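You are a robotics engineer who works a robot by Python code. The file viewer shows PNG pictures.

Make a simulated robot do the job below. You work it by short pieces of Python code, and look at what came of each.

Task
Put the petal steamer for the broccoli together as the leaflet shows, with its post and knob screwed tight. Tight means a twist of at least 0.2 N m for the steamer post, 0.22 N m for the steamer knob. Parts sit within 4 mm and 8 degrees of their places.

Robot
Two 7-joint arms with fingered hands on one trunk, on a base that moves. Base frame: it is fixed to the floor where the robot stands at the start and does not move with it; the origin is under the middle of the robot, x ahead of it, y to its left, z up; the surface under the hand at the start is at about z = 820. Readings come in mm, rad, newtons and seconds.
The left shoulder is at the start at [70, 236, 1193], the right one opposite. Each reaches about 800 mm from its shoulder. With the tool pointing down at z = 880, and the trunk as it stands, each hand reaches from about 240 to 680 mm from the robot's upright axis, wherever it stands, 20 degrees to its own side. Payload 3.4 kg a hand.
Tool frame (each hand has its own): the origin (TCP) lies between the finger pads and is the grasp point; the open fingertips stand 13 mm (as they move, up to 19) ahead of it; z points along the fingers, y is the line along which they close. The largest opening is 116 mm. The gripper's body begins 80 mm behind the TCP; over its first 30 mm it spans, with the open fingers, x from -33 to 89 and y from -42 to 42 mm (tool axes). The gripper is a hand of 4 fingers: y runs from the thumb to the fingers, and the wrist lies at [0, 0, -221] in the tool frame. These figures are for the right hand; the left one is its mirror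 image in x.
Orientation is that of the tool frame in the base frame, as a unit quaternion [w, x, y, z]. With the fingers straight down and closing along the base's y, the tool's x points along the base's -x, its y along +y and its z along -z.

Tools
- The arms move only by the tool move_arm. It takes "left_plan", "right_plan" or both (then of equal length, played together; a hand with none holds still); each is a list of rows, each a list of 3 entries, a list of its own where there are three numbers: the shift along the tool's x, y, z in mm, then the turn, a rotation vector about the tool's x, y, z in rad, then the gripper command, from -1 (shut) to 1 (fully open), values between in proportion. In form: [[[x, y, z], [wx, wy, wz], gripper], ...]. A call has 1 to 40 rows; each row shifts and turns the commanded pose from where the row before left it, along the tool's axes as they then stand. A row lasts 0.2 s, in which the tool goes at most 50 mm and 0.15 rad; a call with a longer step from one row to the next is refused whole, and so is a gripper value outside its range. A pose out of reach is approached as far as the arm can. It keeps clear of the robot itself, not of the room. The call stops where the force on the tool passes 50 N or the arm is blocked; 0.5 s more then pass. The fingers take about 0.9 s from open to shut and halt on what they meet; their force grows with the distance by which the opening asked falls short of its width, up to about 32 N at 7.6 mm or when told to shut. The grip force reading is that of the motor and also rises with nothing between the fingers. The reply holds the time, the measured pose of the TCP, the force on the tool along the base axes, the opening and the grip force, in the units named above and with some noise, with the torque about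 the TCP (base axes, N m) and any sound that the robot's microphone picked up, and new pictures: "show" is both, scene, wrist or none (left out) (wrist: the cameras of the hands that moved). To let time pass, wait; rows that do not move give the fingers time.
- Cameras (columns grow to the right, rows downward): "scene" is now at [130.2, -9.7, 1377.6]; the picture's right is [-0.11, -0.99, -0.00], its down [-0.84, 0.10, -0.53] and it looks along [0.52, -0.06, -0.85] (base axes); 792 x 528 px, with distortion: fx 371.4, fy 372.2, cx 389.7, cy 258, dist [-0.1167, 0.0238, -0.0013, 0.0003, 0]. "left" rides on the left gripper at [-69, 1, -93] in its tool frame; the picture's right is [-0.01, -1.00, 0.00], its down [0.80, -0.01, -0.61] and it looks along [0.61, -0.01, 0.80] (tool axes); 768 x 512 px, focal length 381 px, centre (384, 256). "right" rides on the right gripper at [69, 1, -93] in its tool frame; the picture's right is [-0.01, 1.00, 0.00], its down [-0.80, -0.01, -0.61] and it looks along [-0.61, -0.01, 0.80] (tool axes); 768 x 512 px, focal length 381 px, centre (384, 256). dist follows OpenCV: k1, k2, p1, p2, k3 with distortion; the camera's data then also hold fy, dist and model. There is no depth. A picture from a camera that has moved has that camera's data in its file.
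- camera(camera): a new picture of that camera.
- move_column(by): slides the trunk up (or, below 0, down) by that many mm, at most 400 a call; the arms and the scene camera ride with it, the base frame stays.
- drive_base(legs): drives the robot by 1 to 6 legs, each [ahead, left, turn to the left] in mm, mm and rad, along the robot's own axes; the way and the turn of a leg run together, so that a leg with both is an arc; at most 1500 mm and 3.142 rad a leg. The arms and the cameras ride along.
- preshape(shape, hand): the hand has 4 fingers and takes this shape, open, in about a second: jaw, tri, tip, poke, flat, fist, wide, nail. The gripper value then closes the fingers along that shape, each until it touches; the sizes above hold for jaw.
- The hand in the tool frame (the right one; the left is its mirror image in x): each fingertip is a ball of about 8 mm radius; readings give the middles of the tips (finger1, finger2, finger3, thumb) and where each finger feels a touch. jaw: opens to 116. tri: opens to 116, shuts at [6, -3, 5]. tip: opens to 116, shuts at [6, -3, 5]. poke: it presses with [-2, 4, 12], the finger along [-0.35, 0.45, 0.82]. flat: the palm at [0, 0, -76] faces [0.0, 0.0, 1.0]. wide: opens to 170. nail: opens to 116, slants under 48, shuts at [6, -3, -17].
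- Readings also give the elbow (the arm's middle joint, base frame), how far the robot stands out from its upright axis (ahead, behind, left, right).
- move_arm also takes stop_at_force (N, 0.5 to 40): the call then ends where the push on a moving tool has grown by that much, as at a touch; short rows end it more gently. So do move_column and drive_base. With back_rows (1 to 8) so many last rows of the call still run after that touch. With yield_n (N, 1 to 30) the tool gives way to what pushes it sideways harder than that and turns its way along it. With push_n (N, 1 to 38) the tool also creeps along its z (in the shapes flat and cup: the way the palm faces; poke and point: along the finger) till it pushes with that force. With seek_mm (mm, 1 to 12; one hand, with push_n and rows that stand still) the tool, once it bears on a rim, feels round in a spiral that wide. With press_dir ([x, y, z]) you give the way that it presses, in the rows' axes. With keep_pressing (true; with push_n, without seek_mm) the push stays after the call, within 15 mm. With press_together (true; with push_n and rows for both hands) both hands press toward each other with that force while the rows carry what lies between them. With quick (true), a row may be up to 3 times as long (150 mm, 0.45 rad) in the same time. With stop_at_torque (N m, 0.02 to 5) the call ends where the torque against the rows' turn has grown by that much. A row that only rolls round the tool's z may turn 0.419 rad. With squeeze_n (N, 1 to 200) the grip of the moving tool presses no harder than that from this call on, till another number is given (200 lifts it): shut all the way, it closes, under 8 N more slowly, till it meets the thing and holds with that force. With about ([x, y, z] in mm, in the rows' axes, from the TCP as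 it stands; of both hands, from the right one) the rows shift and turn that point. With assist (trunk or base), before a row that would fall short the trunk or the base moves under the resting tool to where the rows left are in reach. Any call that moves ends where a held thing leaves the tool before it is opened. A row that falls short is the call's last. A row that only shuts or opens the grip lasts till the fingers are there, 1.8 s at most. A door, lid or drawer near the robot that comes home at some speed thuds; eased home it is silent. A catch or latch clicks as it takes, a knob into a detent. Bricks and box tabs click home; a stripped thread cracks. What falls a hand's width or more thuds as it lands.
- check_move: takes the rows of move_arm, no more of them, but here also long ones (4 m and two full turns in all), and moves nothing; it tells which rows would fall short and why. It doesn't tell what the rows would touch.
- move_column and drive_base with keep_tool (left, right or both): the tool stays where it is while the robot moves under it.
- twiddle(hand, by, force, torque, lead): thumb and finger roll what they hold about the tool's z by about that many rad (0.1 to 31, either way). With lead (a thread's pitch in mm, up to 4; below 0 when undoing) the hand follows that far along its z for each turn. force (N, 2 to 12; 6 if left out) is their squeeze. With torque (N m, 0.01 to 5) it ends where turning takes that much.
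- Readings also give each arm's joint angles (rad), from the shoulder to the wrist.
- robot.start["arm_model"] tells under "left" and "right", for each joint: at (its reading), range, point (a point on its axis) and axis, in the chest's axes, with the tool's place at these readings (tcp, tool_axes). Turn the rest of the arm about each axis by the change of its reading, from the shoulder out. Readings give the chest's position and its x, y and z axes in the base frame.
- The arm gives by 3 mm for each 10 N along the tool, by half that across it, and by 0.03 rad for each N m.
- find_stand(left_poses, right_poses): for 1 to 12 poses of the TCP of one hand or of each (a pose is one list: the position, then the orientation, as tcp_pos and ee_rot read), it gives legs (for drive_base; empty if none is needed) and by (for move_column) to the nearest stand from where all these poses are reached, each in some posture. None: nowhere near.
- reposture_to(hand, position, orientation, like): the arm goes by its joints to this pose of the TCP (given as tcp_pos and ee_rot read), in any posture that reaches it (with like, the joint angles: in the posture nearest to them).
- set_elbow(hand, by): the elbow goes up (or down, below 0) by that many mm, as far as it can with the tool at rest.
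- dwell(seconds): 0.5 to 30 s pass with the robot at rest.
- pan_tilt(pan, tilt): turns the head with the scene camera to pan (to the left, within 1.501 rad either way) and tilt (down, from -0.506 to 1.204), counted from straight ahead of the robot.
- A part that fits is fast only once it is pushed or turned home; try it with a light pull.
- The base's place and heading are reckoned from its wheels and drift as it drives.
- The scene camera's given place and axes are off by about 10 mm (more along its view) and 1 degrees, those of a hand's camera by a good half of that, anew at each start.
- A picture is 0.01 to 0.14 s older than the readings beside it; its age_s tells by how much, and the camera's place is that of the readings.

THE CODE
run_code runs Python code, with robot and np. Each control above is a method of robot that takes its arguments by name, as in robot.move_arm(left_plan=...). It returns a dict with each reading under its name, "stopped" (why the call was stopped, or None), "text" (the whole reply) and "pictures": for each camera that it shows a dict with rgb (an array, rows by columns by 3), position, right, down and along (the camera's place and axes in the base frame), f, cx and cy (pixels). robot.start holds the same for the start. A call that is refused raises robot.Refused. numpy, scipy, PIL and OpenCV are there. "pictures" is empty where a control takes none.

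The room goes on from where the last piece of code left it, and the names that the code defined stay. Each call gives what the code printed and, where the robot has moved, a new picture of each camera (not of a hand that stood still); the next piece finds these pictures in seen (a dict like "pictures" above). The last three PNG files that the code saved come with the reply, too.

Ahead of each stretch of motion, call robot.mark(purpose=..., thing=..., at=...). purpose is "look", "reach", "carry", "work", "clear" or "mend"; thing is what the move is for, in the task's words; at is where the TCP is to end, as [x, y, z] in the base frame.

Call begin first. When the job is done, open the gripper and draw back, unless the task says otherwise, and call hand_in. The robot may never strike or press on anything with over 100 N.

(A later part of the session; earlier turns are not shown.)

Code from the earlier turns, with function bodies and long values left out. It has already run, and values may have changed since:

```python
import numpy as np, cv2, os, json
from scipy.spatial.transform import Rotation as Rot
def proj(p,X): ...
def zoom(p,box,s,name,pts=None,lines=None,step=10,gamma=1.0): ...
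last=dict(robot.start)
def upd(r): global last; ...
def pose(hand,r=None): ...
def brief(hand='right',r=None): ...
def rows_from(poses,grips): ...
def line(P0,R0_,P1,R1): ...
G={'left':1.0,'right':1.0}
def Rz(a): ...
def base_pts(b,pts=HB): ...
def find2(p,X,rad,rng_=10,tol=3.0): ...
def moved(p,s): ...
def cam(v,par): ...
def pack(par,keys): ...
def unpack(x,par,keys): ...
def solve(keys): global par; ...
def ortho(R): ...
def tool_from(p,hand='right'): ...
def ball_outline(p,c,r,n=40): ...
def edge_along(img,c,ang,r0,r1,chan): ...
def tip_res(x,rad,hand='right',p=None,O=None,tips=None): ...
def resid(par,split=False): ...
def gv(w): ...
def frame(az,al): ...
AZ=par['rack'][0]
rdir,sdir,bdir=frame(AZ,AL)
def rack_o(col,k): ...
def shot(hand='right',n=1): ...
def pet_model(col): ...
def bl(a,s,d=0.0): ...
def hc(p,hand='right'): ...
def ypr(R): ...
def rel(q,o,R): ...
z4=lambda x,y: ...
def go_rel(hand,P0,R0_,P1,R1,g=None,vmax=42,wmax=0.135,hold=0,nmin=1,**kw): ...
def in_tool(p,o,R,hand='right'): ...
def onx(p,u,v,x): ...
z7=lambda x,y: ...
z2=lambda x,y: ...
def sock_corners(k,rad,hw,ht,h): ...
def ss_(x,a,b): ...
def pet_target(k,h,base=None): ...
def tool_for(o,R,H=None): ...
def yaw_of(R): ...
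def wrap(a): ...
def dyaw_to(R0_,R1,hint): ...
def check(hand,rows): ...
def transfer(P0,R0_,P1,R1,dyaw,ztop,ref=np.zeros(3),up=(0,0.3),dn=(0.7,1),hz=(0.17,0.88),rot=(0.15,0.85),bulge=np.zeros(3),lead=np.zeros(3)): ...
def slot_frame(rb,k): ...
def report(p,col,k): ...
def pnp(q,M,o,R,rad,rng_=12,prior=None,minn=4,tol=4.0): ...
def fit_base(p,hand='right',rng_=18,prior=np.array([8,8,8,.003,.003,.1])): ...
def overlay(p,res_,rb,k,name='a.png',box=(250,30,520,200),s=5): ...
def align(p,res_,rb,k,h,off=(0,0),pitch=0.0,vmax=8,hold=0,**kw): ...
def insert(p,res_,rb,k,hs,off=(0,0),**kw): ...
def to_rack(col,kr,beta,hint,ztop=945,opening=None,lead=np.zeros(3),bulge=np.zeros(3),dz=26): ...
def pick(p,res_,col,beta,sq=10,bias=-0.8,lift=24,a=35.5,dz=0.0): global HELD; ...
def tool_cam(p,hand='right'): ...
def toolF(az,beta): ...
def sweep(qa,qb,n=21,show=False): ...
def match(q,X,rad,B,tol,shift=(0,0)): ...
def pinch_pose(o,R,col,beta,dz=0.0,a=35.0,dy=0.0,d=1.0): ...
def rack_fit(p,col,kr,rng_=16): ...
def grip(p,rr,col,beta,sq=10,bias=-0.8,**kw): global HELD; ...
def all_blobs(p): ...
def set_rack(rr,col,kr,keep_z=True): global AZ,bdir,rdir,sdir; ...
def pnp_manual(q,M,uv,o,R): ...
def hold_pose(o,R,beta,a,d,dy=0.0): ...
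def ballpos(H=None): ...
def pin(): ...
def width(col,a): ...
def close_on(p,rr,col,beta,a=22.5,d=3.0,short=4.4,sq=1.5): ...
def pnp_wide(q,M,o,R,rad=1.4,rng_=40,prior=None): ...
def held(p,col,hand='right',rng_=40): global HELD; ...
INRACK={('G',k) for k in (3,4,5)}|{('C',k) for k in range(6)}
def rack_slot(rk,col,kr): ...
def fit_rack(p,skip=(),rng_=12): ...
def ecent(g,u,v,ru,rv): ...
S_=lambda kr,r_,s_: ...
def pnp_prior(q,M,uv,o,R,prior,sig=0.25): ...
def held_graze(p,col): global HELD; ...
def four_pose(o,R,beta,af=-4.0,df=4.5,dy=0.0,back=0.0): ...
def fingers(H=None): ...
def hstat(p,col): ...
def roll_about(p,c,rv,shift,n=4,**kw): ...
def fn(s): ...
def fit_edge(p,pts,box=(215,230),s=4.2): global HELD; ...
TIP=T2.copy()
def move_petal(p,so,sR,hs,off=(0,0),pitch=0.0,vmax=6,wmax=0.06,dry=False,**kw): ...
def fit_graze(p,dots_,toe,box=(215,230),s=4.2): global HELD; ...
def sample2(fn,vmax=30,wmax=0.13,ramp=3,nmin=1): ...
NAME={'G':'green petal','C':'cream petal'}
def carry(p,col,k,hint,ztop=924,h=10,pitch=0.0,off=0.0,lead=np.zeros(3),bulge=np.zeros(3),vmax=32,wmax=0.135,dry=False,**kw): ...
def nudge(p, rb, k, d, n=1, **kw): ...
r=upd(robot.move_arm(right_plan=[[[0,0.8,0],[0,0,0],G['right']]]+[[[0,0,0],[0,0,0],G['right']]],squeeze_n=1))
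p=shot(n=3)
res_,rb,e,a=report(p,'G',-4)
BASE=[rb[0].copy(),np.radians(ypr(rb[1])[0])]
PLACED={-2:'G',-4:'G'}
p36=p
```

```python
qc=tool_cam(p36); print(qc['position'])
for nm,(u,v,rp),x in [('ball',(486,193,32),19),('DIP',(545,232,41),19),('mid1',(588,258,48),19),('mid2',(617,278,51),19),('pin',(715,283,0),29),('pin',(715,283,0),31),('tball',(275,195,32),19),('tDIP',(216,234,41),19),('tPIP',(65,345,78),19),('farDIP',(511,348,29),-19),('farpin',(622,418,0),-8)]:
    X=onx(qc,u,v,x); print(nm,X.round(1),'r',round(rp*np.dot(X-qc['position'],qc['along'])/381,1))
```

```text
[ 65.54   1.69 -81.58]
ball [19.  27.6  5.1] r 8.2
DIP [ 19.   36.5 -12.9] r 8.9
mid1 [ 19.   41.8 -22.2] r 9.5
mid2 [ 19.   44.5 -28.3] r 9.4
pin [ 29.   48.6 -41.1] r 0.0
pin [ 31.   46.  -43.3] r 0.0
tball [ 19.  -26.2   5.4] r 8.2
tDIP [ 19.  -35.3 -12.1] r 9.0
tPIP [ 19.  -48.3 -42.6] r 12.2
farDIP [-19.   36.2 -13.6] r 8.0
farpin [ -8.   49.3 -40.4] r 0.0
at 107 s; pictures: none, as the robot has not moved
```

```python
def finger_pts(w):
    yt=w/2+8; yp=41.7+0.175*w; dy=yp-yt; zp=5-np.sqrt(52**2-dy**2)
    ang=np.arcsin(dy/52)*1.1
    return np.array([yt,5]),np.array([yt+20*np.sin(ang),5-20*np.cos(ang)]),np.array([yp,zp]),np.array([28,-85.])
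def hand_caps(w,hand='right'):
    t,d,pp,m=finger_pts(w); C=[]; sg=1 if hand=='right' else -1
    for nm,x,s in (('f1',19,1),('f2',-19,1),('f3',-19,-1),('th',19,-1)):
        V=lambda a:np.array([sg*x,s*a[0],a[1]])
        C+=[(nm+'.tip',V(t),V(d),8.0),(nm+'.mid',V(d),V(pp),9.3),(nm+'.prox',V(pp),V(m),12.0)]
    for x in (-18,0,18): C.append(('palm',np.array([x,-27,-91.]),np.array([x,27,-91.]),15.0))
    C.append(('cam',np.array([sg*30,0,-100.]),np.array([sg*72,0,-92.]),17.0)); C.append(('wrist',np.array([0,0,-120.]),np.array([0,0,-221.]),42.0))
    return C
def halfw(col,a):
    w=width(col,np.minimum(a,35))/2
    return np.where(a<=35,w,w-np.interp(a,[35,39,43,45],[0,0.6,5,11]))
def pet_cloud(col,st=1.5):
    L=[]
    for a in np.arange(-17.4,45.01,st):
        h=float(halfw(col,a))-1.0; L+=[bl(a,s,1.2) for s in np.linspace(-h,h,int(h)+1)]
    e=-28.1 if col=='G' else -20.3
    L+=[np.array([r,s,-14.7]) for r in np.arange(e+1,-10,2) for s in (-4,0,4)]
    return np.array(L)
PC={c:pet_cloud(c) for c in 'GC'}
def placed_pose(k,base=None): return pet_target(k,-15.6,base)
def obstacles(skip=(),base=None,placed=None,rack=True):
    O={}; placed=PLACED if placed is None else placed
    for k,c in placed.items():
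        if ('P',k) not in skip: o,R=placed_pose(k,base); O['P%d'%k]=o+PC[c]@R.T
    if rack:
        for ck in INRACK:
            if ck not in skip: O['%s%d'%ck]=rack_o(*ck)+PC[ck[0]]@Rz(AZ).T
    bo,by=base or BASE; S=[]
    for k in range(12):
        R=Rz(by+k*np.pi/6); rad=72 if k%2==0 else 64
        S+=[bo+R@np.array([rad+r,s,z]) for r in (-2.7,2.7) for s in np.linspace(-10.7,10.7,7) for z in (3,9,14.4)]
    O['sock']=np.array(S); O['stud']=np.array([bo+[x,y,z] for x,y in ((2,0),(-2,0),(0,2),(0,-2)) for z in range(20,50,3)])
    return O
def seg_d(X,A,B):
    v=B-A; t=np.clip((X-A)@v/(v@v),0,1); return np.linalg.norm(X-A-t[:,None]*v,axis=1)
def clear(P,R,w,O,hand='right',top=3):
    out=[]; C=hand_caps(w,hand)
    for nm,X in O.items():
        Y=(X-P)@R
        if np.linalg.norm(Y-[0,0,-50],axis=1).min()>190: continue
        d=[(seg_d(Y,A,B).min()-r-1.2,cn) for cn,A,B,r in C]; m=min(d); out.append((round(m[0],1),nm,m[1]))
    return sorted(out)[:top]
def path_clear(ps,ws,O,hand='right',sub=4):
    best={}
    for i in range(len(ps)-1):
        f=line(*ps[i],*ps[i+1])
        for s in np.arange(sub+1)/sub:
            w=ws if np.isscalar(ws) else ws[min(i,len(ws)-1)]
            for d,nm,cn in clear(*f(s),w,O,hand,top=20):
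                if nm not in best or d<best[nm][0]: best[nm]=(d,cn,round(i+s,1))
    return sorted([(v[0],k,v[1],v[2]) for k,v in best.items()])[:5]
P0,R0_=tool_from(p)
print('now',clear(P0,R0_,36,obstacles()))
for w in (50,54,58,62):
    ps=[(P0+[0,0,z],R0_) for z in (0,20,40,60,80)]
    print(w,path_clear(ps,w,obstacles()))
P1,R1=four_pose(rack_o('G',3),Rz(AZ),np.radians(26),af=-2,df=7.5)
for w in (42.7,48,52,56,60):
    print(w,'at',clear(P1,R1,w,obstacles()),'vertical',path_clear([(P1+[0,0,z],R1) for z in (60,40,20,0)],w,obstacles())[:3])
```

```text
now [(np.float64(-1.7), 'P-4', 'f1.mid'), (np.float64(9.4), 'P-2', 'f3.prox'), (np.float64(11.2), 'sock', 'f2.tip')]
50 [(np.float64(-1.6), 'P-4', 'f2.tip', np.float64(1.2)), (np.float64(8.3), 'P-2', 'f3.prox', np.float64(0.0)), (np.float64(16.8), 'sock', 'f2.tip', np.float64(0.0)), (np.float64(58.8), 'stud', 'palm', np.float64(0.0)), (np.float64(77.2), 'C2', 'th.mid', np.float64(0.0))]
54 [(np.float64(0.2), 'P-4', 'f2.tip', np.float64(1.2)), (np.float64(8.0), 'P-2', 'f3.prox', np.float64(0.0)), (np.float64(17.8), 'sock', 'f2.tip', np.float64(0.0)), (np.float64(58.8), 'stud', 'palm', np.float64(0.0)), (np.float64(76.2), 'C2', 'th.mid', np.float64(0.0))]
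58 [(np.float64(2.0), 'P-4', 'f2.tip', np.float64(1.2)), (np.float64(7.6), 'P-2', 'f3.prox', np.float64(0.0)), (np.float64(18.7), 'sock', 'f2.tip', np.float64(0.0)), (np.float64(58.8), 'stud', 'palm', np.float64(0.0)), (np.float64(75.0), 'C2', 'th.mid', np.float64(0.0))]
62 [(np.float64(3.9), 'P-4', 'f2.tip', np.float64(1.2)), (np.float64(7.3), 'P-2', 'f3.prox', np.float64(0.0)), (np.float64(19.7), 'sock', 'f2.tip', np.float64(0.0)), (np.float64(58.8), 'stud', 'palm', np.float64(0.0)), (np.float64(73.7), 'C2', 'th.mid', np.float64(0.0))]
42.7 at [(np.float64(-1.1), 'G3', 'th.mid'), (np.float64(2.9), 'C3', 'th.mid'), (np.float64(13.2), 'C2', 'f3.prox')] vertical [(np.float64(-4.3), 'G3', 'f3.tip', np.float64(2.2)), (np.float64(2.9), 'C3', 'th.mid', np.float64(3.0)), (np.float64(13.2), 'C2', 'f3.prox', np.float64(3.0))]
48 at [(np.float64(0.3), 'G3', 'th.mid'), (np.float64(1.7), 'C3', 'th.mid'), (np.float64(12.8), 'C2', 'f3.prox')] vertical [(np.float64(-2.0), 'G3', 'f3.tip', np.float64(2.2)), (np.float64(1.7), 'C3', 'th.mid', np.float64(3.0)), (np.float64(12.8), 'C2', 'f3.prox', np.float64(3.0))]
52 at [(np.float64(0.7), 'C3', 'th.mid'), (np.float64(1.5), 'G3', 'th.mid'), (np.float64(12.5), 'C2', 'f3.prox')] vertical [(np.float64(-0.2), 'G3', 'f3.tip', np.float64(2.2)), (np.float64(0.7), 'C3', 'th.mid', np.float64(3.0)), (np.float64(12.5), 'C2', 'f3.prox', np.float64(3.0))]
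56 at [(np.float64(-0.4), 'C3', 'th.mid'), (np.float64(2.6), 'G3', 'th.mid'), (np.float64(12.3), 'C2', 'f3.prox')] vertical [(np.float64(-0.4), 'C3', 'th.mid', np.float64(3.0)), (np.float64(1.6), 'G3', 'f3.tip', np.float64(2.2)), (np.float64(12.3), 'C2', 'f3.prox', np.float64(3.0))]
60 at [(np.float64(-1.4), 'C3', 'th.mid'), (np.float64(3.9), 'G3', 'th.mid'), (np.float64(12.0), 'C2', 'f3.prox')] vertical [(np.float64(-1.4), 'C3', 'th.mid', np.float64(3.0)), (np.float64(3.5), 'G3', 'f3.tip', np.float64(2.2)), (np.float64(12.0), 'C2', 'f3.prox', np.float64(3.0))]
at 107 s; pictures: none, as the robot has not moved
```

```python
def fm(L): return [(float(x[0]),)+tuple(float(y) if not isinstance(y,str) else y for y in x[1:]) for x in L]
P1,R1=four_pose(rack_o('G',3),Rz(AZ),np.radians(26),af=-2,df=7.5); O=obstacles()
for tl in (5,10,14,18):
    v=-rdir*np.sin(np.radians(tl))+np.array([0,0,np.cos(np.radians(tl))])
    for w in (50,53):
        print(tl,w,fm(path_clear([(P1+v*z,R1) for z in (80,60,40,30,20,10,0)],w,O)[:3]))
```

```text
5 50 [(-0.7, 'G3', 'f3.tip', 4.8), (1.2, 'C3', 'th.mid', 6.0), (12.7, 'C2', 'f3.prox', 6.0)]
5 53 [(0.4, 'C3', 'th.mid', 6.0), (0.8, 'G3', 'f3.tip', 4.5), (12.5, 'C2', 'f3.prox', 6.0)]
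10 50 [(-0.2, 'G3', 'f2.tip', 4.8), (1.2, 'C3', 'th.mid', 6.0), (12.7, 'C2', 'f3.prox', 6.0)]
10 53 [(0.4, 'C3', 'th.mid', 6.0), (1.1, 'G3', 'f3.tip', 4.8), (12.5, 'C2', 'f3.prox', 6.0)]
14 50 [(-0.6, 'G3', 'th.tip', 3.5), (1.2, 'C3', 'th.mid', 6.0), (12.7, 'C2', 'f3.prox', 5.8)]
14 53 [(0.3, 'G3', 'th.tip', 3.5), (0.4, 'C3', 'th.mid', 6.0), (12.5, 'C2', 'f3.prox', 6.0)]
18 50 [(-2.0, 'G3', 'f1.tip', 3.5), (1.2, 'C3', 'th.mid', 6.0), (12.6, 'C2', 'f3.prox', 5.5)]
18 53 [(-1.0, 'G3', 'f1.tip', 3.5), (0.4, 'C3', 'th.mid', 6.0), (12.4, 'C2', 'f3.prox', 5.8)]
at 107 s; pictures: none, as the robot has not moved
```

```python
FAR=np.array([-19,0,5.0])
def vdir(R,tl): return R@np.array([-np.sin(np.radians(tl)),0,np.cos(np.radians(tl))])
def next_pick(p,col,kr,P1,R1,hint,w_rel=60,w_in=52,ztop=935,lead=np.zeros(3),bulge=np.zeros(3),dry=False,open_row=True,**kw):
    P0,R0_=tool_from(p)
    fn=transfer(P0,R0_,P1,R1,dyaw_to(R0_,R1,hint),ztop,FAR,lead=lead,bulge=bulge,**{**dict(up=(0,0.25),dn=(0.75,1),hz=(0.16,0.92),rot=(0.14,0.9)),**kw})
    ps=sample2(fn,vmax=42,wmax=0.145,ramp=1); n=len(ps)-1; ws=[w_rel]*(n//2)+[w_in]*(n-n//2)
    rows=([[[0,0,0],[0,0,0],gv(w_rel)]] if open_row else [])+rows_from(ps,[gv(w) for w in ws])
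    print(len(rows),'rows',fm(path_clear(ps,ws,obstacles(),sub=3)))
    t=check('right',rows)
    if dry or 'fall short' in t: print(t); return None
    robot.mark(purpose="reach",thing=NAME[col],at=(P1-[0,0,45]).round(1).tolist())
    G['right']=gv(w_in); upd(robot.move_arm(right_plan=rows)); brief()
    shot(); return shot(n=2)
P1,R1=four_pose(rack_o('G',3),Rz(AZ),np.radians(26),af=-2,df=7.5)
next_pick(p,'G',3,P1+45*vdir(Rz(AZ),10),R1,2.77,dry=True)
```

```text
24 rows [(3.5, 'P-4', 'f2.tip', 1.0), (7.5, 'P-2', 'f3.prox', 0.0), (13.8, 'G3', 'f1.tip', 23.0), (19.2, 'sock', 'f2.tip', 0.0), (22.5, 'C3', 'th.tip', 23.0)]
every row is in reach
right fingertips at the last pose, as now bent (base frame): [[736.0, -318.0, 913.0], [705.0, -332.0, 897.0], [683.0, -285.0, 896.0], [713.0, -271.0, 912.0]]
at 107 s; pictures: scene
```

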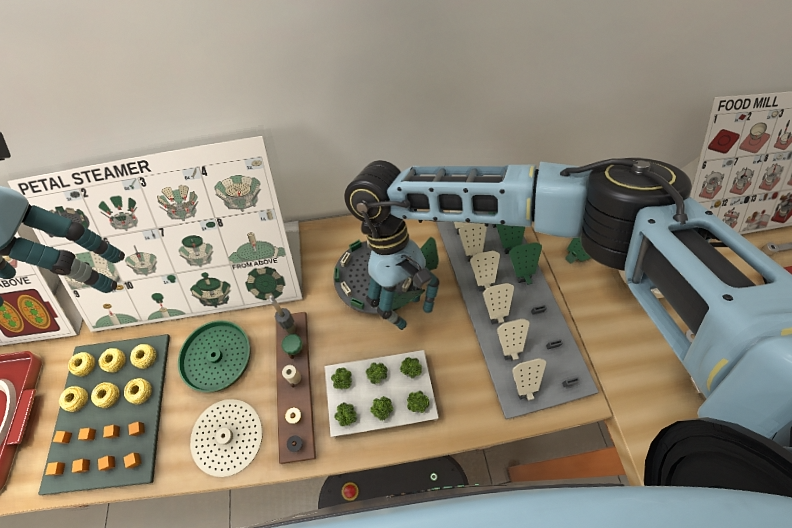

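```python
p=next_pick(p,'G',3,P1+45*vdir(Rz(AZ),10),R1,2.77)
rr=rack_fit(p,'G',3); rk=fit_rack(p); print('rack',rk[0]-rack_o('G',2),ypr(rk[1]),rk[2:])
```

```text
24 rows [(3.5, 'P-4', 'f2.tip', 1.0), (7.5, 'P-2', 'f3.prox', 0.0), (13.8, 'G3', 'f1.tip', 23.0), (19.2, 'sock', 'f2.tip', 0.0), (22.5, 'C3', 'th.tip', 23.0)]
t 112.7 stop None P [709.1, -302.9, 910.3] F [-0.3, 0.2, 1.0] T [-0.02, -0.03, -0.02] open 51.9 gf 0.1
   q [1.618, 1.339, -2.14, 2.105, -2.271, 0.826, -0.553] chest [168.2, -190.4, 1259.5] []
petal [-0.01 -0.38 -0.17] [25.22 -0.33  0.16] (12, np.float64(0.04831535505873387))
rack [-0.05 -0.33 -0.62] [25.19 -0.29  0.05] (31, np.float64(0.10991543395862981))
at 113 s; pictures: scene, right
```

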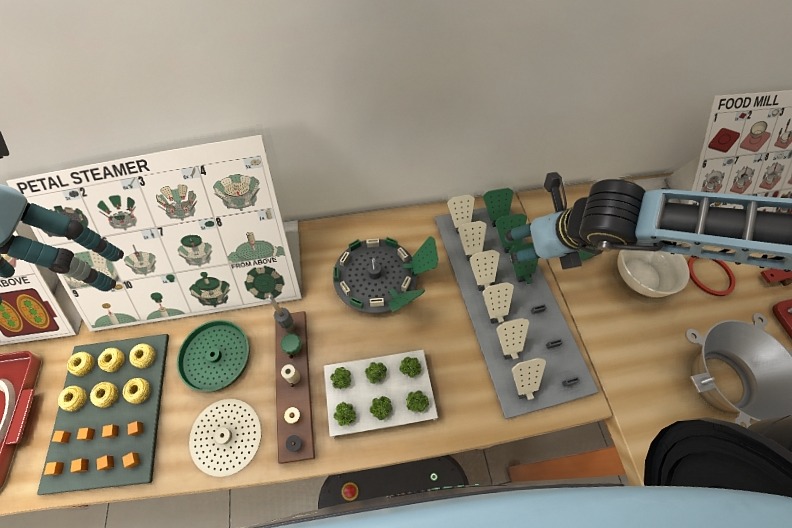

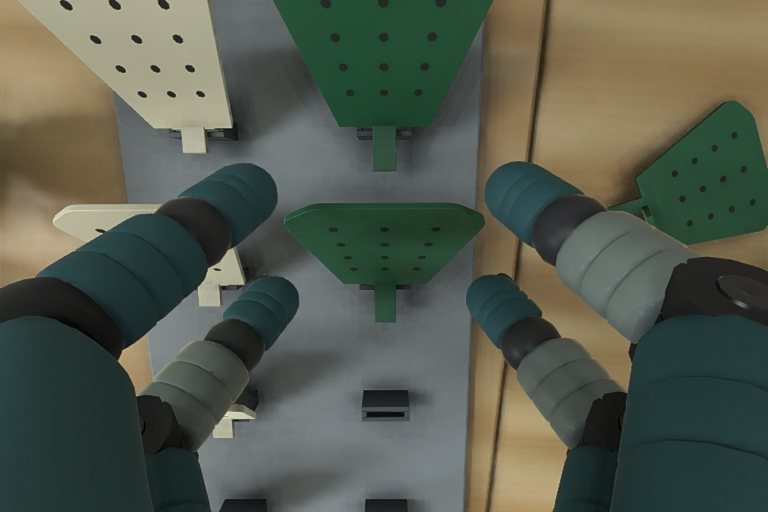

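```python
def descend(p,o,R,P1,R1,tl=10,mid=25,vmax=14):
    P0,R0_=tool_from(p); v=vdir(R,tl); Pm=P1+v*mid
    def fn(s):
        if s<0.5: return line(P0,R0_,Pm,R1)(s*2)
        return Pm+(P1-Pm)*(2*s-1),R1
    ps=sample2(fn,vmax=vmax,wmax=0.06,ramp=1); rows=rows_from(ps,[G['right']]*len(ps))
    t=check('right',rows)
    if 'fall short' in t: raise RuntimeError(t)
    upd(robot.move_arm(right_plan=rows)); brief(); shot(); return shot(n=2)
P1,R1=four_pose(rr[0],Rz(AZ),np.radians(26),af=-2,df=7.5)
p=descend(p,rr[0],Rz(AZ),P1,R1)
HELD=(R1.T@(rr[0]-P1),R1.T@Rz(AZ)); r2=hstat(p,'G'); print(r2[0]-rr[0])
```

```text
t 114.2 stop None P [714.9, -302.4, 865.3] F [1.0, 1.4, 0.4] T [-0.02, -0.03, -0.03] open 52.2 gf 0.1
   q [1.504, 1.239, -2.149, 1.99, -2.375, 0.74, -0.447] chest [168.0, -190.6, 1259.5] []
petal ypr [25.21 -0.2   1.13] 11 0.04 | near,far balls (a,s,d) [[31.3, 0.1, 24.8], [-2.5, -0.2, 7.3]] | rot [-1.15 25.64 -0.18]
[-1.04 -0.55  1.17]
at 114 s; pictures: scene, right
```

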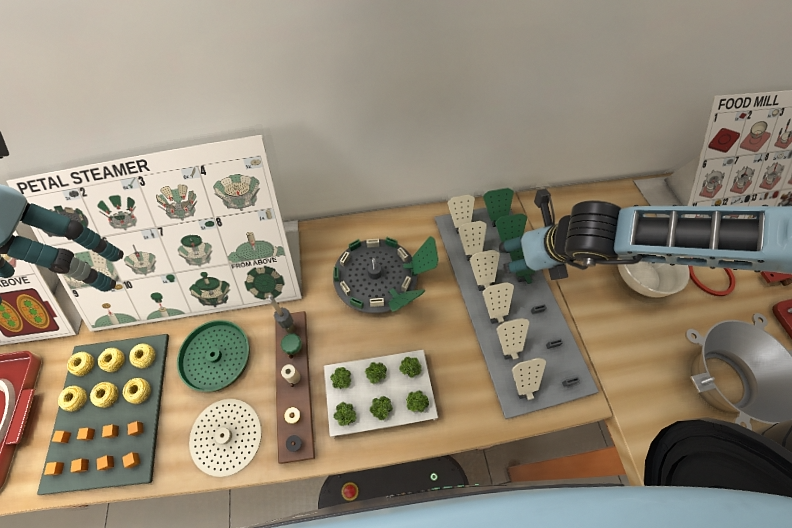

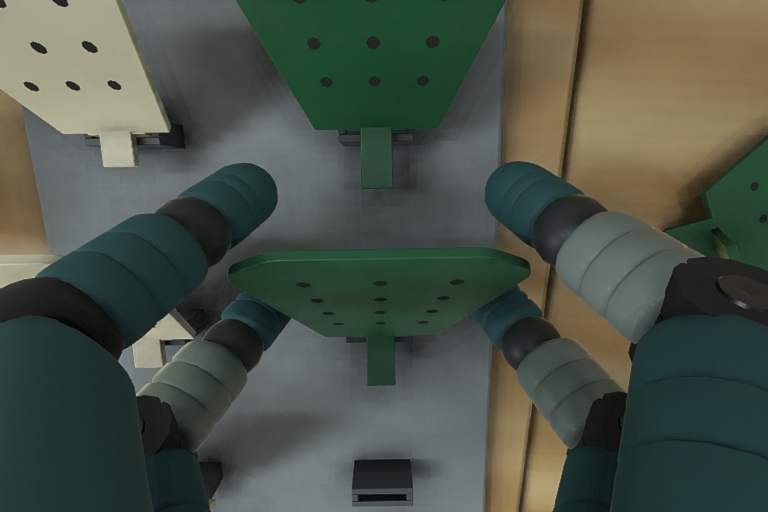

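```python
def close_lift(p,col,w,dz=21,vmax=6):
    P0,R0_=tool_from(p); robot.mark(purpose="carry",thing=NAME[col],at=(P0+[0,0,dz]).round(1).tolist())
    G['right']=gv(w); ps=sample2(line(P0,R0_,P0+[0,0,dz],R0_),vmax=vmax,ramp=1)
    rows=[[[0,0,0],[0,0,0],G['right']]]*2+rows_from(ps,[G['right']]*len(ps))
    upd(robot.move_arm(right_plan=rows,squeeze_n=1)); brief(); shot(); p=shot(n=2); return p,hstat(p,col)
p,r2=close_lift(p,'G',42.7); print(r2[0]-rr[0])
INRACK.discard(('G',3))
for hint in (2.48,-3.8):
    ps=carry(p,'G',6,hint,dry=True)
```

```text
t 116.5 stop stopped in row 7 (right hand): the held thing left the tool; the commanded pose is now the measured one P [714.6, -303.1, 882.0] F [0.0, -0.7, -0.4] T [-0.03, 0.02, 0.0] open 41.7 gf 0.1
   q [1.532, 1.272, -2.131, 2.026, -2.335, 0.775, -0.49] chest [168.1, -190.6, 1259.5] ['right_touch: [-, [-18.1, 24.2, -2.5], [-17.6, -25.1, -2.5], -]']
petal ypr [24.41 -2.91  0.57] 11 0.05 | near,far balls (a,s,d) [[29.9, 0.7, 27.1], [-3.0, 0.2, 8.0]] | rot [-0.44 22.95 -0.8 ]
[-0.85 -2.11 17.6 ]
24 rows
right hand would fall short: row 23, 24 (row 23: joint 7 at its end (1 is at the shoulder); short by 12.0 mm and 0.0 rad; another posture of the arm reaches the last pose; with assist the robot looks for a place from which the rows are in reach)
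right fingertips at the last pose, as now bent (base frame): [[517.0, 19.0, 909.0], [552.0, 13.0, 895.0], [539.0, -46.0, 894.0], [506.0, -38.0, 908.0]]
33 rows
every row is in reach
right fingertips at the last pose, as now bent (base frame): [[517.0, 19.0, 909.0], [551.0, 13.0, 895.0], [539.0, -46.0, 894.0], [505.0, -38.0, 908.0]]
at 117 s; pictures: scene, right
```

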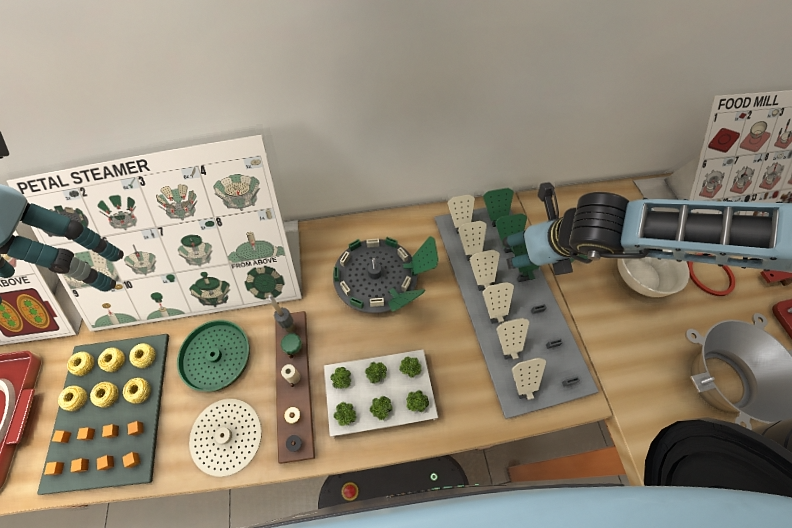

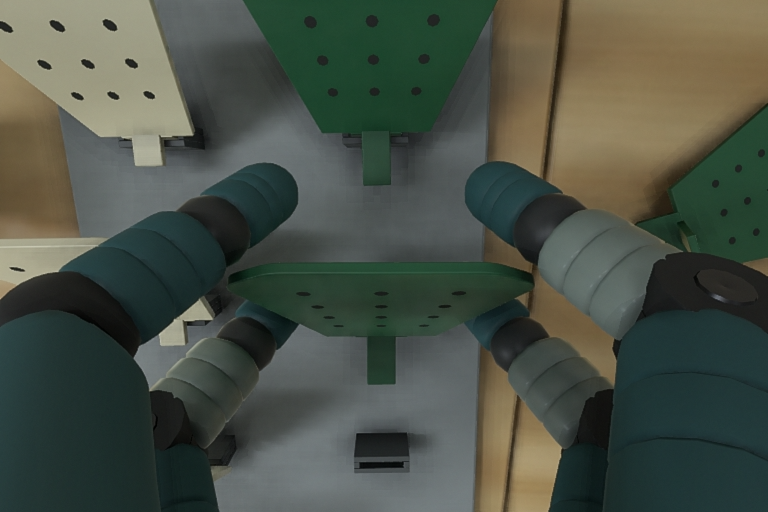

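```python
ps=carry(p,'G',6,-3.8,dry=True,vmax=26,wmax=0.14)
P,R=ps[-1]; ps2=ps+[(P-[0,0,35],R)]
print(check('right',rows_from(ps2,[G['right']]*40)))
for d in (-0.1,-0.2,-0.3):
    print(d,check('right',rows_from(ps2+[(P-[0,0,35],Rz(d)@R)],[G['right']]*40))[:90])
print(fm(path_clear(ps,42,obstacles(),sub=2)))
```

```text
33 rows
every row is in reach
right fingertips at the last pose, as now bent (base frame): [[516.0, 19.0, 909.0], [551.0, 13.0, 895.0], [538.0, -46.0, 893.0], [505.0, -38.0, 908.0]]
every row is in reach
right fingertips at the last pose, as now bent (base frame): [[516.0, 19.0, 874.0], [551.0, 13.0, 860.0], [538.0, -46.0, 858.0], [505.0, -38.0, 873.0]]
-0.1 every row is in reach
right fingertips at the last pose, as now bent (base frame): [[520.0
-0.2 every row is in reach
right fingertips at the last pose, as now bent (base frame): [[523.0
-0.3 every row is in reach
right fingertips at the last pose, as now bent (base frame): [[527.0
[(12.1, 'C3', 'th.mid', 0.0), (19.4, 'C2', 'f3.prox', 0.0), (26.0, 'P-4', 'f3.mid', 33.0), (32.8, 'G4', 'th.tip', 0.0), (33.2, 'sock', 'f3.tip', 33.0)]
at 117 s; pictures: scene
```

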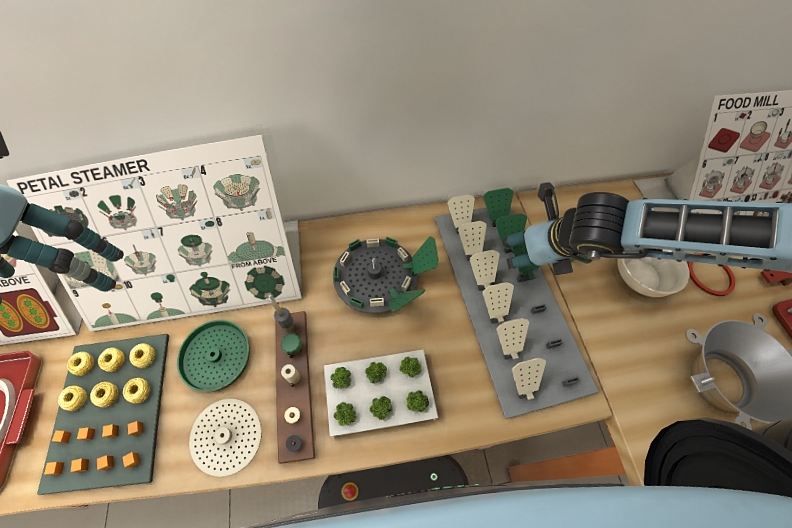

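```python
out=carry(p,'G',6,-3.8,vmax=26,wmax=0.14,ztop=930,h=9)
p=shot(n=3); res_,rb,e,a=report(p,'G',6); print(fingers(), last['right_touch'], rb[0], ypr(rb[1]))
```

```text
34 rows
t 124.1 stop None P [528.2, -11.2, 905.2] F [-0.4, 0.1, 0.0] T [-0.02, -0.01, 0.0] open 42.2 gf 0.1
   q [1.766, 0.056, -2.34, 1.405, -0.649, 0.881, 2.957] chest [167.4, -187.5, 1260.9] ['right_touch: [-, [-17.8, 24.3, -2.3], [-17.9, -25.2, -1.7], -]']
tip-slot [-0.39 -1.22 10.64] ypr [ 0.15  0.87 -0.24] pinch [ 11.58   0.65 -20.45] n 12 45 rms 0.07 0.04
tip-slot [-0.39 -1.23 10.64] ypr [ 0.15  0.87 -0.24] pinch [ 11.59   0.65 -20.46] n 12 45 rms 0.07 0.04
[[29.5, 0.8, 27.1], [-3.6, 0.3, 8.5]] [None, [-17.8, 24.3, -2.3], [-17.9, -25.2, -1.7], None] [628.5  -35.72 842.21] [-12.72  -0.01  -0.06]
at 124 s; pictures: scene, right
```

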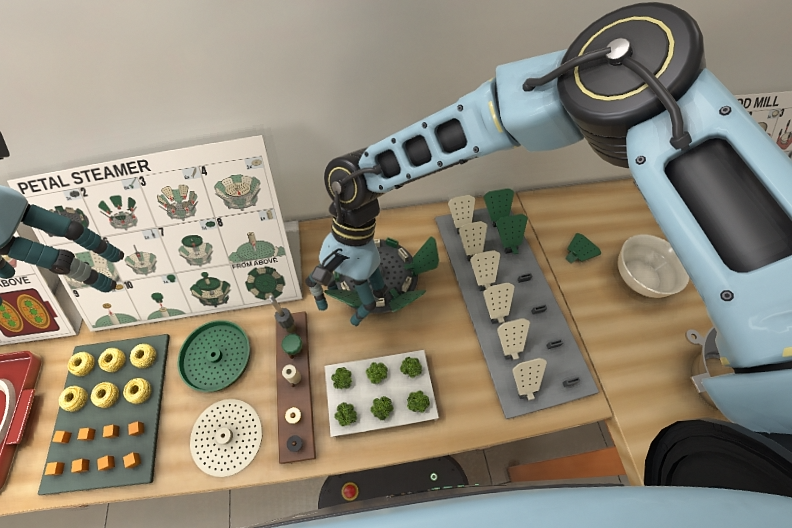

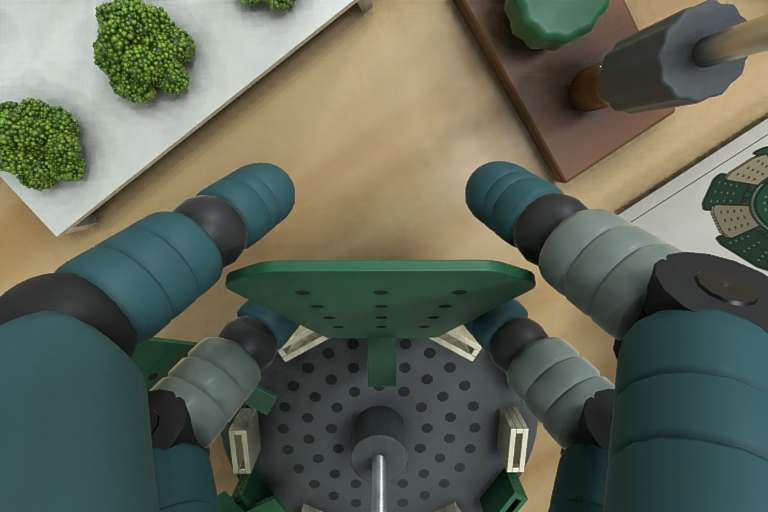

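```python
p_post1=p
def look(col,k):
    shot(); p=shot(n=2); return (p,)+report(p,col,k)
def to_mouth(col,k,p,rb,e,h=1.4,tr=0.4,ts=0.9,it=3):
    for i in range(it):
        d=np.array([-e[0],-e[1],min(0,h-e[2])]); nudge(p,rb,k,d,n=max(1,int(np.ceil(np.linalg.norm(d)/5))))
        p,res_,rb,e,a=look(col,k)
        if abs(e[0])<tr and abs(e[1])<ts: break
    return p,res_,rb,e,a
p,res_,rb,e,a=to_mouth('G',6,p,rb,e)
if abs(e[0])<0.4 and abs(e[1])<0.9:
    nudge(p,rb,6,[-e[0]*.5,-e[1]*.7,-e[2]-4],n=2); brief()
    p,res_,rb,e,a=look('G',6); print(fingers())
```

```text
tip-slot [ 0.53  0.24 -0.13] ypr [ 1.17 -1.49  1.38] pinch [ 10.81   1.62 -21.46] n 11 42 rms 0.09 0.05
tip-slot [-0.09  1.01 -0.23] ypr [ 1.35 -1.39  2.  ] pinch [ 10.81   1.54 -21.75] n 11 42 rms 0.08 0.04
tip-slot [-0.39 -0.36  0.01] ypr [ 0.97 -0.71  1.09] pinch [ 11.03   1.19 -21.05] n 10 42 rms 0.06 0.04
t 127.0 stop None P [530.0, -12.0, 890.5] F [0.0, -0.4, 0.0] T [-0.01, -0.01, -0.01] open 42.2 gf 0.1
   q [1.728, 0.044, -2.353, 1.374, -0.658, 0.867, 2.943] chest [167.4, -187.4, 1260.9] ['right_touch: [-, [-18.1, 24.2, -1.9], [-17.7, -25.0, -2.3], -]']
tip-slot [-0.13  0.09 -4.8 ] ypr [ 0.77 -1.49  0.77] pinch [ 10.84   0.82 -22.08] n 10 39 rms 0.06 0.04
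[[28.2, 0.4, 28.6], [-4.1, -0.0, 8.7]]
at 127 s; pictures: scene, right
```

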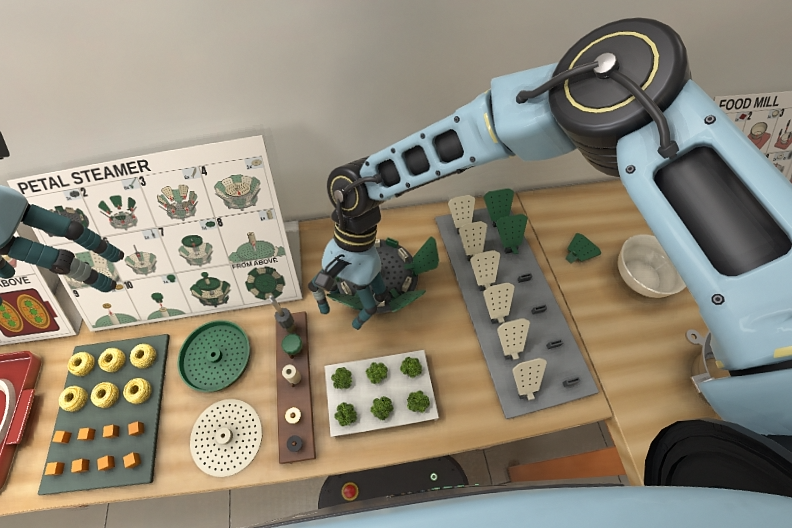

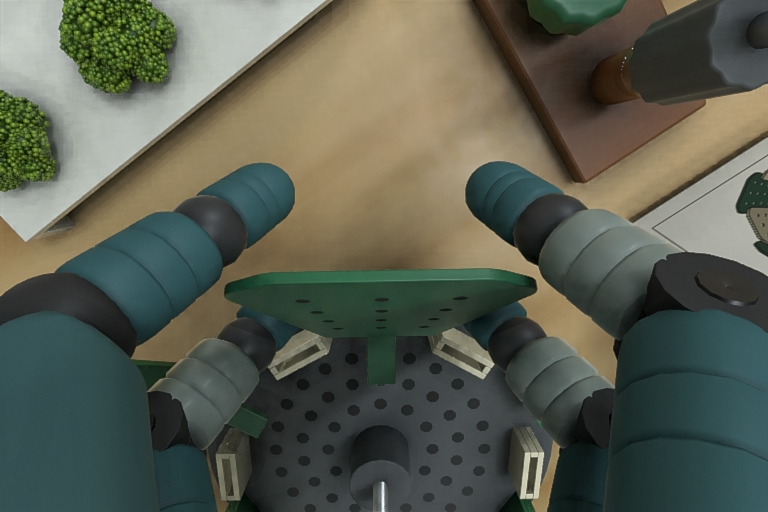

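```python
def seat_green(p,rb,k,e):
    so,sR=slot_frame(rb,k); P0,R0_=tool_from(p); T=lambda d:(R0_.T@(sR@np.array(d,float))).tolist()
    dz=-(15.6+e[2])-3.5; g0=G['right']; G['right']=gv(36.5)
    rows=[[T([-0.3,0,dz/4]),[0,0,0],g0]]*3+[[T([-0.3,0,dz/4]),[0,0,0],G['right']],[T([-0.3,0,-1.5]),[0,0,0],G['right']],[T([-0.3,0,-1.5]),[0,0,0],G['right']]]
    robot.mark(purpose="work",thing="green petal",at=(P0+[0,0,dz-3]).round(1).tolist())
    upd(robot.move_arm(right_plan=rows)); brief(); return look('G',k)
p,res_,rb,e,a=seat_green(p,rb,6,e); print(fingers(),rb[0],ypr(rb[1]))
```

```text
t 128.9 stop None P [530.6, -13.8, 874.6] F [1.1, -0.3, 0.3] T [0.0, 0.0, 0.02] open 40.8 gf 1.1
   q [1.686, 0.035, -2.365, 1.339, -0.665, 0.855, 2.923] chest [167.4, -187.5, 1260.9] []
tip-slot [ 10.06   1.06 -18.62] ypr [ -0.07 -13.5    0.01] pinch [ 12.54   0.64 -29.3 ] n 6 34 rms 0.09 0.06
[[16.5, 0.7, 30.5], [-11.0, 0.0, 4.3]] [628.23 -35.38 842.43] [-12.54  -0.    -0.1 ]
at 129 s; pictures: scene, right
```

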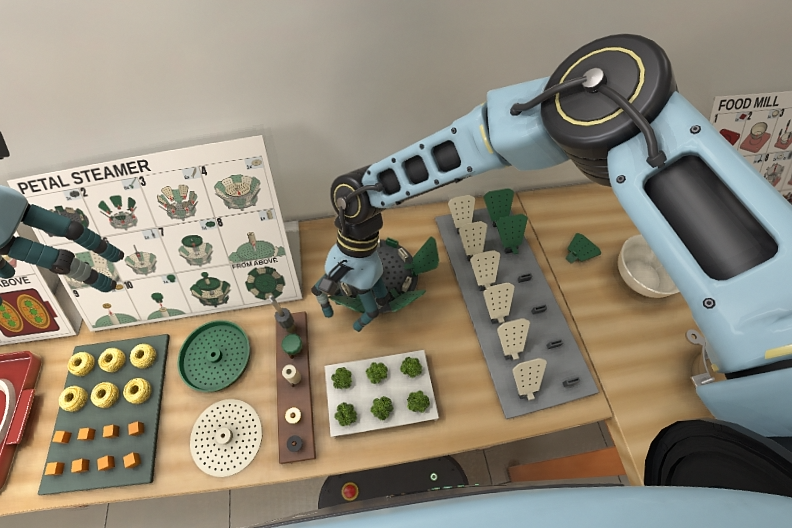

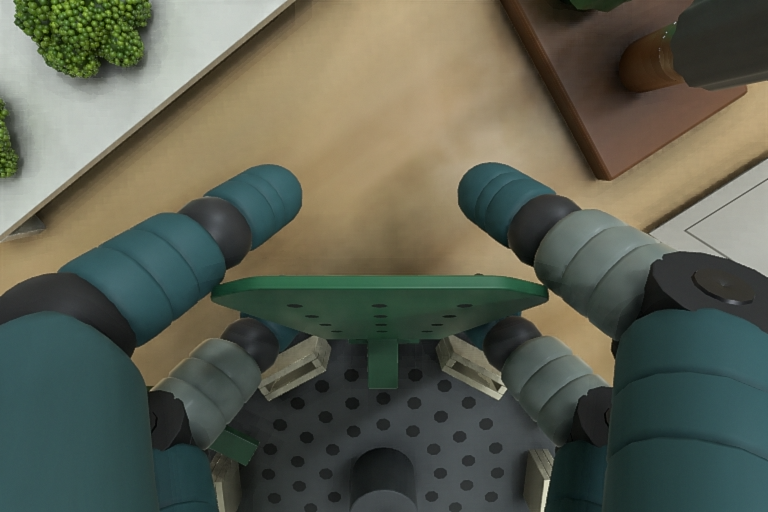

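```python
so,sR=slot_frame(rb,6); Rp=sR@Rot.from_rotvec([0,np.radians(-3),0]).as_matrix(); o=so+sR@np.array([0,0,-15.6])-Rp@TIP
HELD=in_tool(p,o,Rp); rr=held_graze(p,'G'); print(sR.T@(rr[0]+rr[1]@TIP-so),ypr(sR.T@rr[1]),rr[2:])
q=hc(p)
def toe_lines(q,o,R,col):
    e=-28.1 if col=='G' else -20.3
    return [proj(q,o+np.array([[-10,-5,-13.5],[e,-5,-13.5],[e,5,-13.5],[-10,5,-13.5]])@R.T),proj(q,o+np.array([bl(-17.4,-width(col,-17.4)/2),bl(-17.4,width(col,-17.4)/2)])@R.T)]
zoom(p,(280,260,490,410),6,'a.png',pts=proj(q,rr[0]+pet_model('G')@rr[1].T),lines=toe_lines(q,rr[0],rr[1],'G'),gamma=0.6,step=20)
```

```text
[ -0.14   0.1  -15.55] [ 0.35 -2.48 -0.94] (12, np.float64(0.1495722287106239))
at 129 s; pictures: a.png
```

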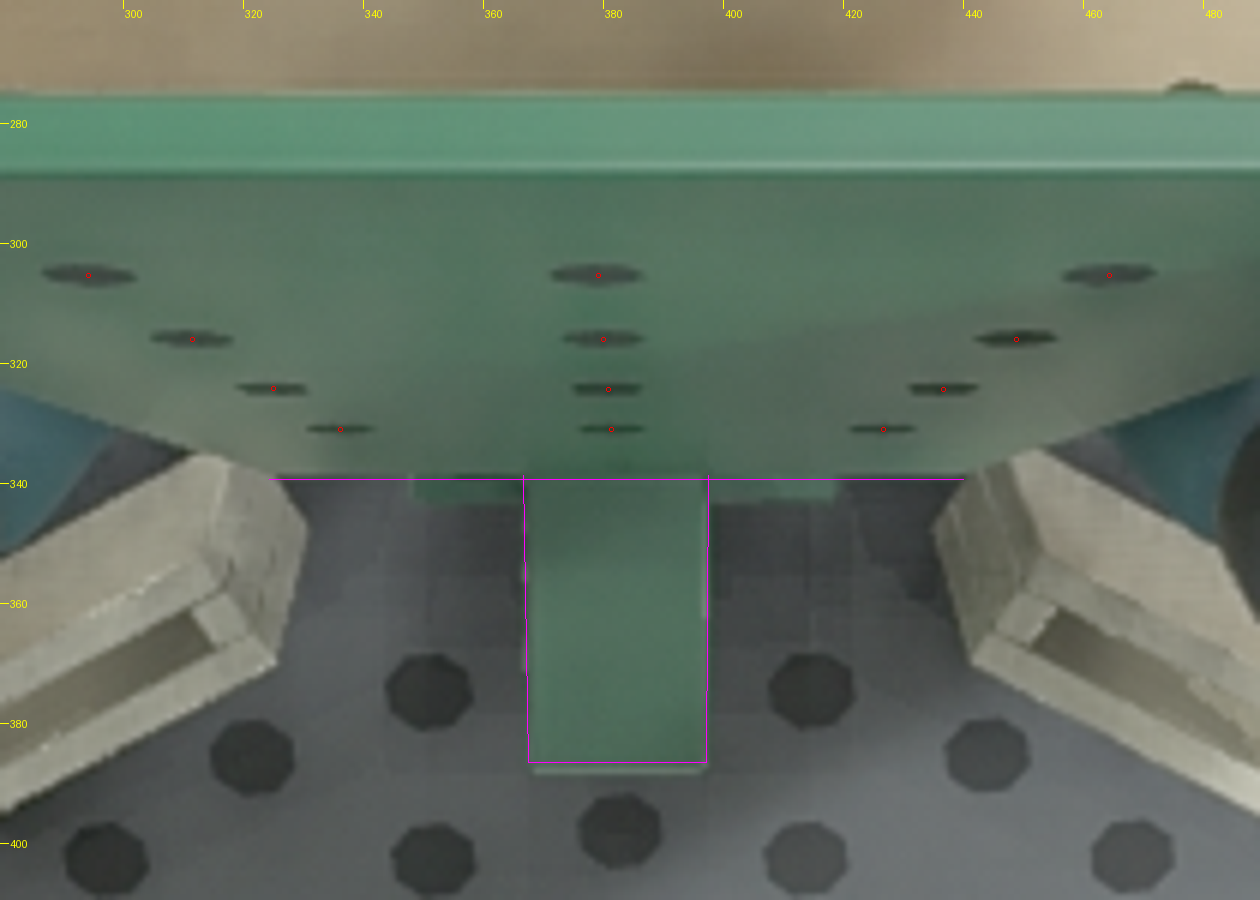

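```python
PLACED[6]='G'
NV=np.array([np.cos(.4),np.sin(.4),0]); TV=np.array([-np.sin(.4),np.cos(.4),0]); WALL=737
def wall_clear(ps,w,hand='right'):
    sg=1 if hand=='right' else -1
    C=[(A,r) for _,A,B,r in hand_caps(w,hand)]+[(B,r) for _,A,B,r in hand_caps(w,hand)]+[(np.array([sg*89,y,z]),0) for y in (-25,25) for z in (-80,-110)]+[(np.array([0,0,-221.]),55)]
    return round(min(WALL-(P+R@A)@NV-r for P,R in ps for A,r in C),1)
def next_pick(p,col,kr,P1,R1,hint,w_rel=60,w_in=52,ztop=935,lead=np.zeros(3),bulge=np.zeros(3),dry=False,open_row=True,**kw):
    P0,R0_=tool_from(p)
    fn=transfer(P0,R0_,P1,R1,dyaw_to(R0_,R1,hint),ztop,FAR,lead=lead,bulge=bulge,**{**dict(up=(0,0.25),dn=(0.75,1),hz=(0.16,0.92),rot=(0.14,0.9)),**kw})
    ps=sample2(fn,vmax=42,wmax=0.145,ramp=1); n=len(ps)-1; ws=[w_rel]*(n//2)+[w_in]*(n-n//2)
    rows=([[[0,0,0],[0,0,0],gv(w_rel)]] if open_row else [])+rows_from(ps,[gv(w) for w in ws])
    pc=fm(path_clear(ps,ws,obstacles(),sub=3)); wc=wall_clear(ps,w_rel); print(len(rows),'rows',pc,'wall',wc)
    t=check('right',rows)
    if dry or 'fall short' in t or wc<8 or pc[0][0]<0.5: print(t); return None
    robot.mark(purpose="reach",thing=NAME[col],at=(P1-[0,0,45]).round(1).tolist())
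    G['right']=gv(w_in); upd(robot.move_arm(right_plan=rows)); brief()
    shot(); return shot(n=2)
P1,R1=four_pose(rack_o('G',4),Rz(AZ),np.radians(26),af=-2,df=7.5)
p_=next_pick(p,'G',4,P1+45*vdir(Rz(AZ),10),R1,3.8)
if p_ is not None:
    p=p_; rr=rack_fit(p,'G',4)
```

```text
31 rows [(3.6, 'P6', 'f1.mid', 0.3), (8.8, 'P-4', 'f3.mid', 0.0), (13.8, 'G4', 'f1.tip', 30.0), (15.3, 'P-2', 'f3.tip', 15.3), (17.1, 'sock', 'f3.tip', 0.0)] wall 89.6
t 136.4 stop None P [769.1, -274.8, 909.7] F [0.4, 0.1, 0.0] T [-0.01, 0.01, -0.04] open 52.5 gf 0.1
   q [1.649, 1.122, -2.143, 1.85, -2.108, 0.764, -0.609] chest [168.8, -188.7, 1261.6] []
petal [ 0.36 -0.58  0.43] [25.21 -0.31  0.08] (12, np.float64(0.04604765196991744))
at 136 s; pictures: scene, right
```

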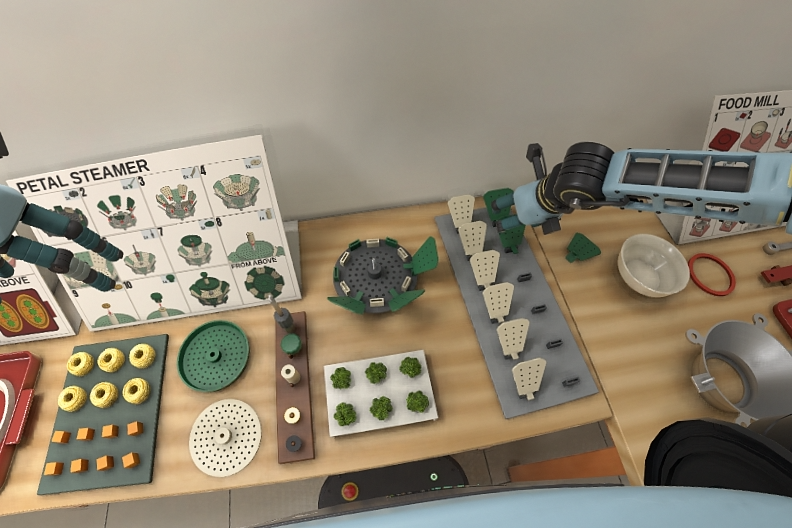

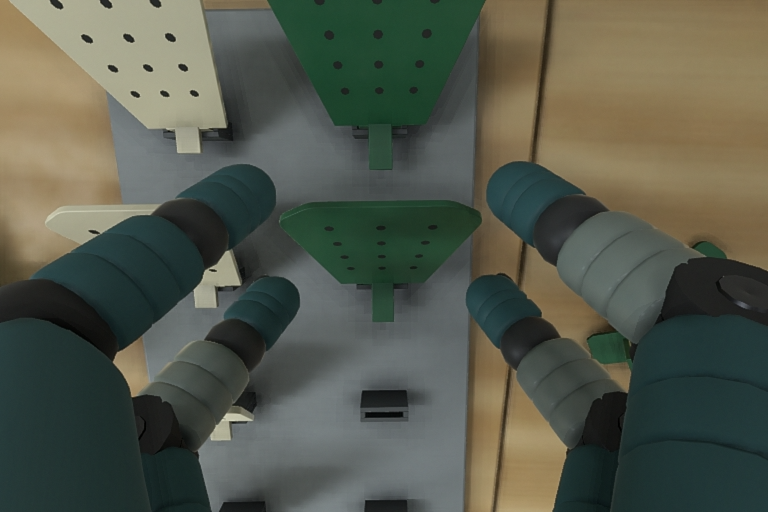

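```python
def pick_green(p,rr,kr,af=-1.7,df=8.2):
    global HELD
    P1,R1=four_pose(rr[0],Rz(AZ),np.radians(26),af=af,df=df)
    p=descend(p,rr[0],Rz(AZ),P1,R1)
    HELD=(R1.T@(rr[0]-P1),R1.T@Rz(AZ)); r2=hstat(p,'G'); f=np.array(fingers())
    if np.abs(f[1]-[af,0,df]).max()>1.5 or r2[2]<9: print('not closing'); return p,r2,False
    p,r3=close_lift(p,'G',42.7); print('rose',r3[0]-r2[0]); INRACK.discard(('G',kr)); return p,r3,True
p,r3,ok=pick_green(p,rr,4)
```

```text
t 138.4 stop None P [775.8, -270.7, 867.9] F [-0.4, 0.3, 0.8] T [-0.05, -0.04, -0.02] open 52.5 gf 0.1
   q [1.532, 1.031, -2.142, 1.731, -2.175, 0.675, -0.546] chest [168.9, -188.9, 1261.6] []
petal ypr [25.23 -0.42  0.2 ] 12 0.06 | near,far balls (a,s,d) [[31.6, 1.5, 24.6], [-2.3, 1.6, 7.3]] | rot [-0.13 25.88  0.18]
not closing
at 138 s; pictures: scene, right
```

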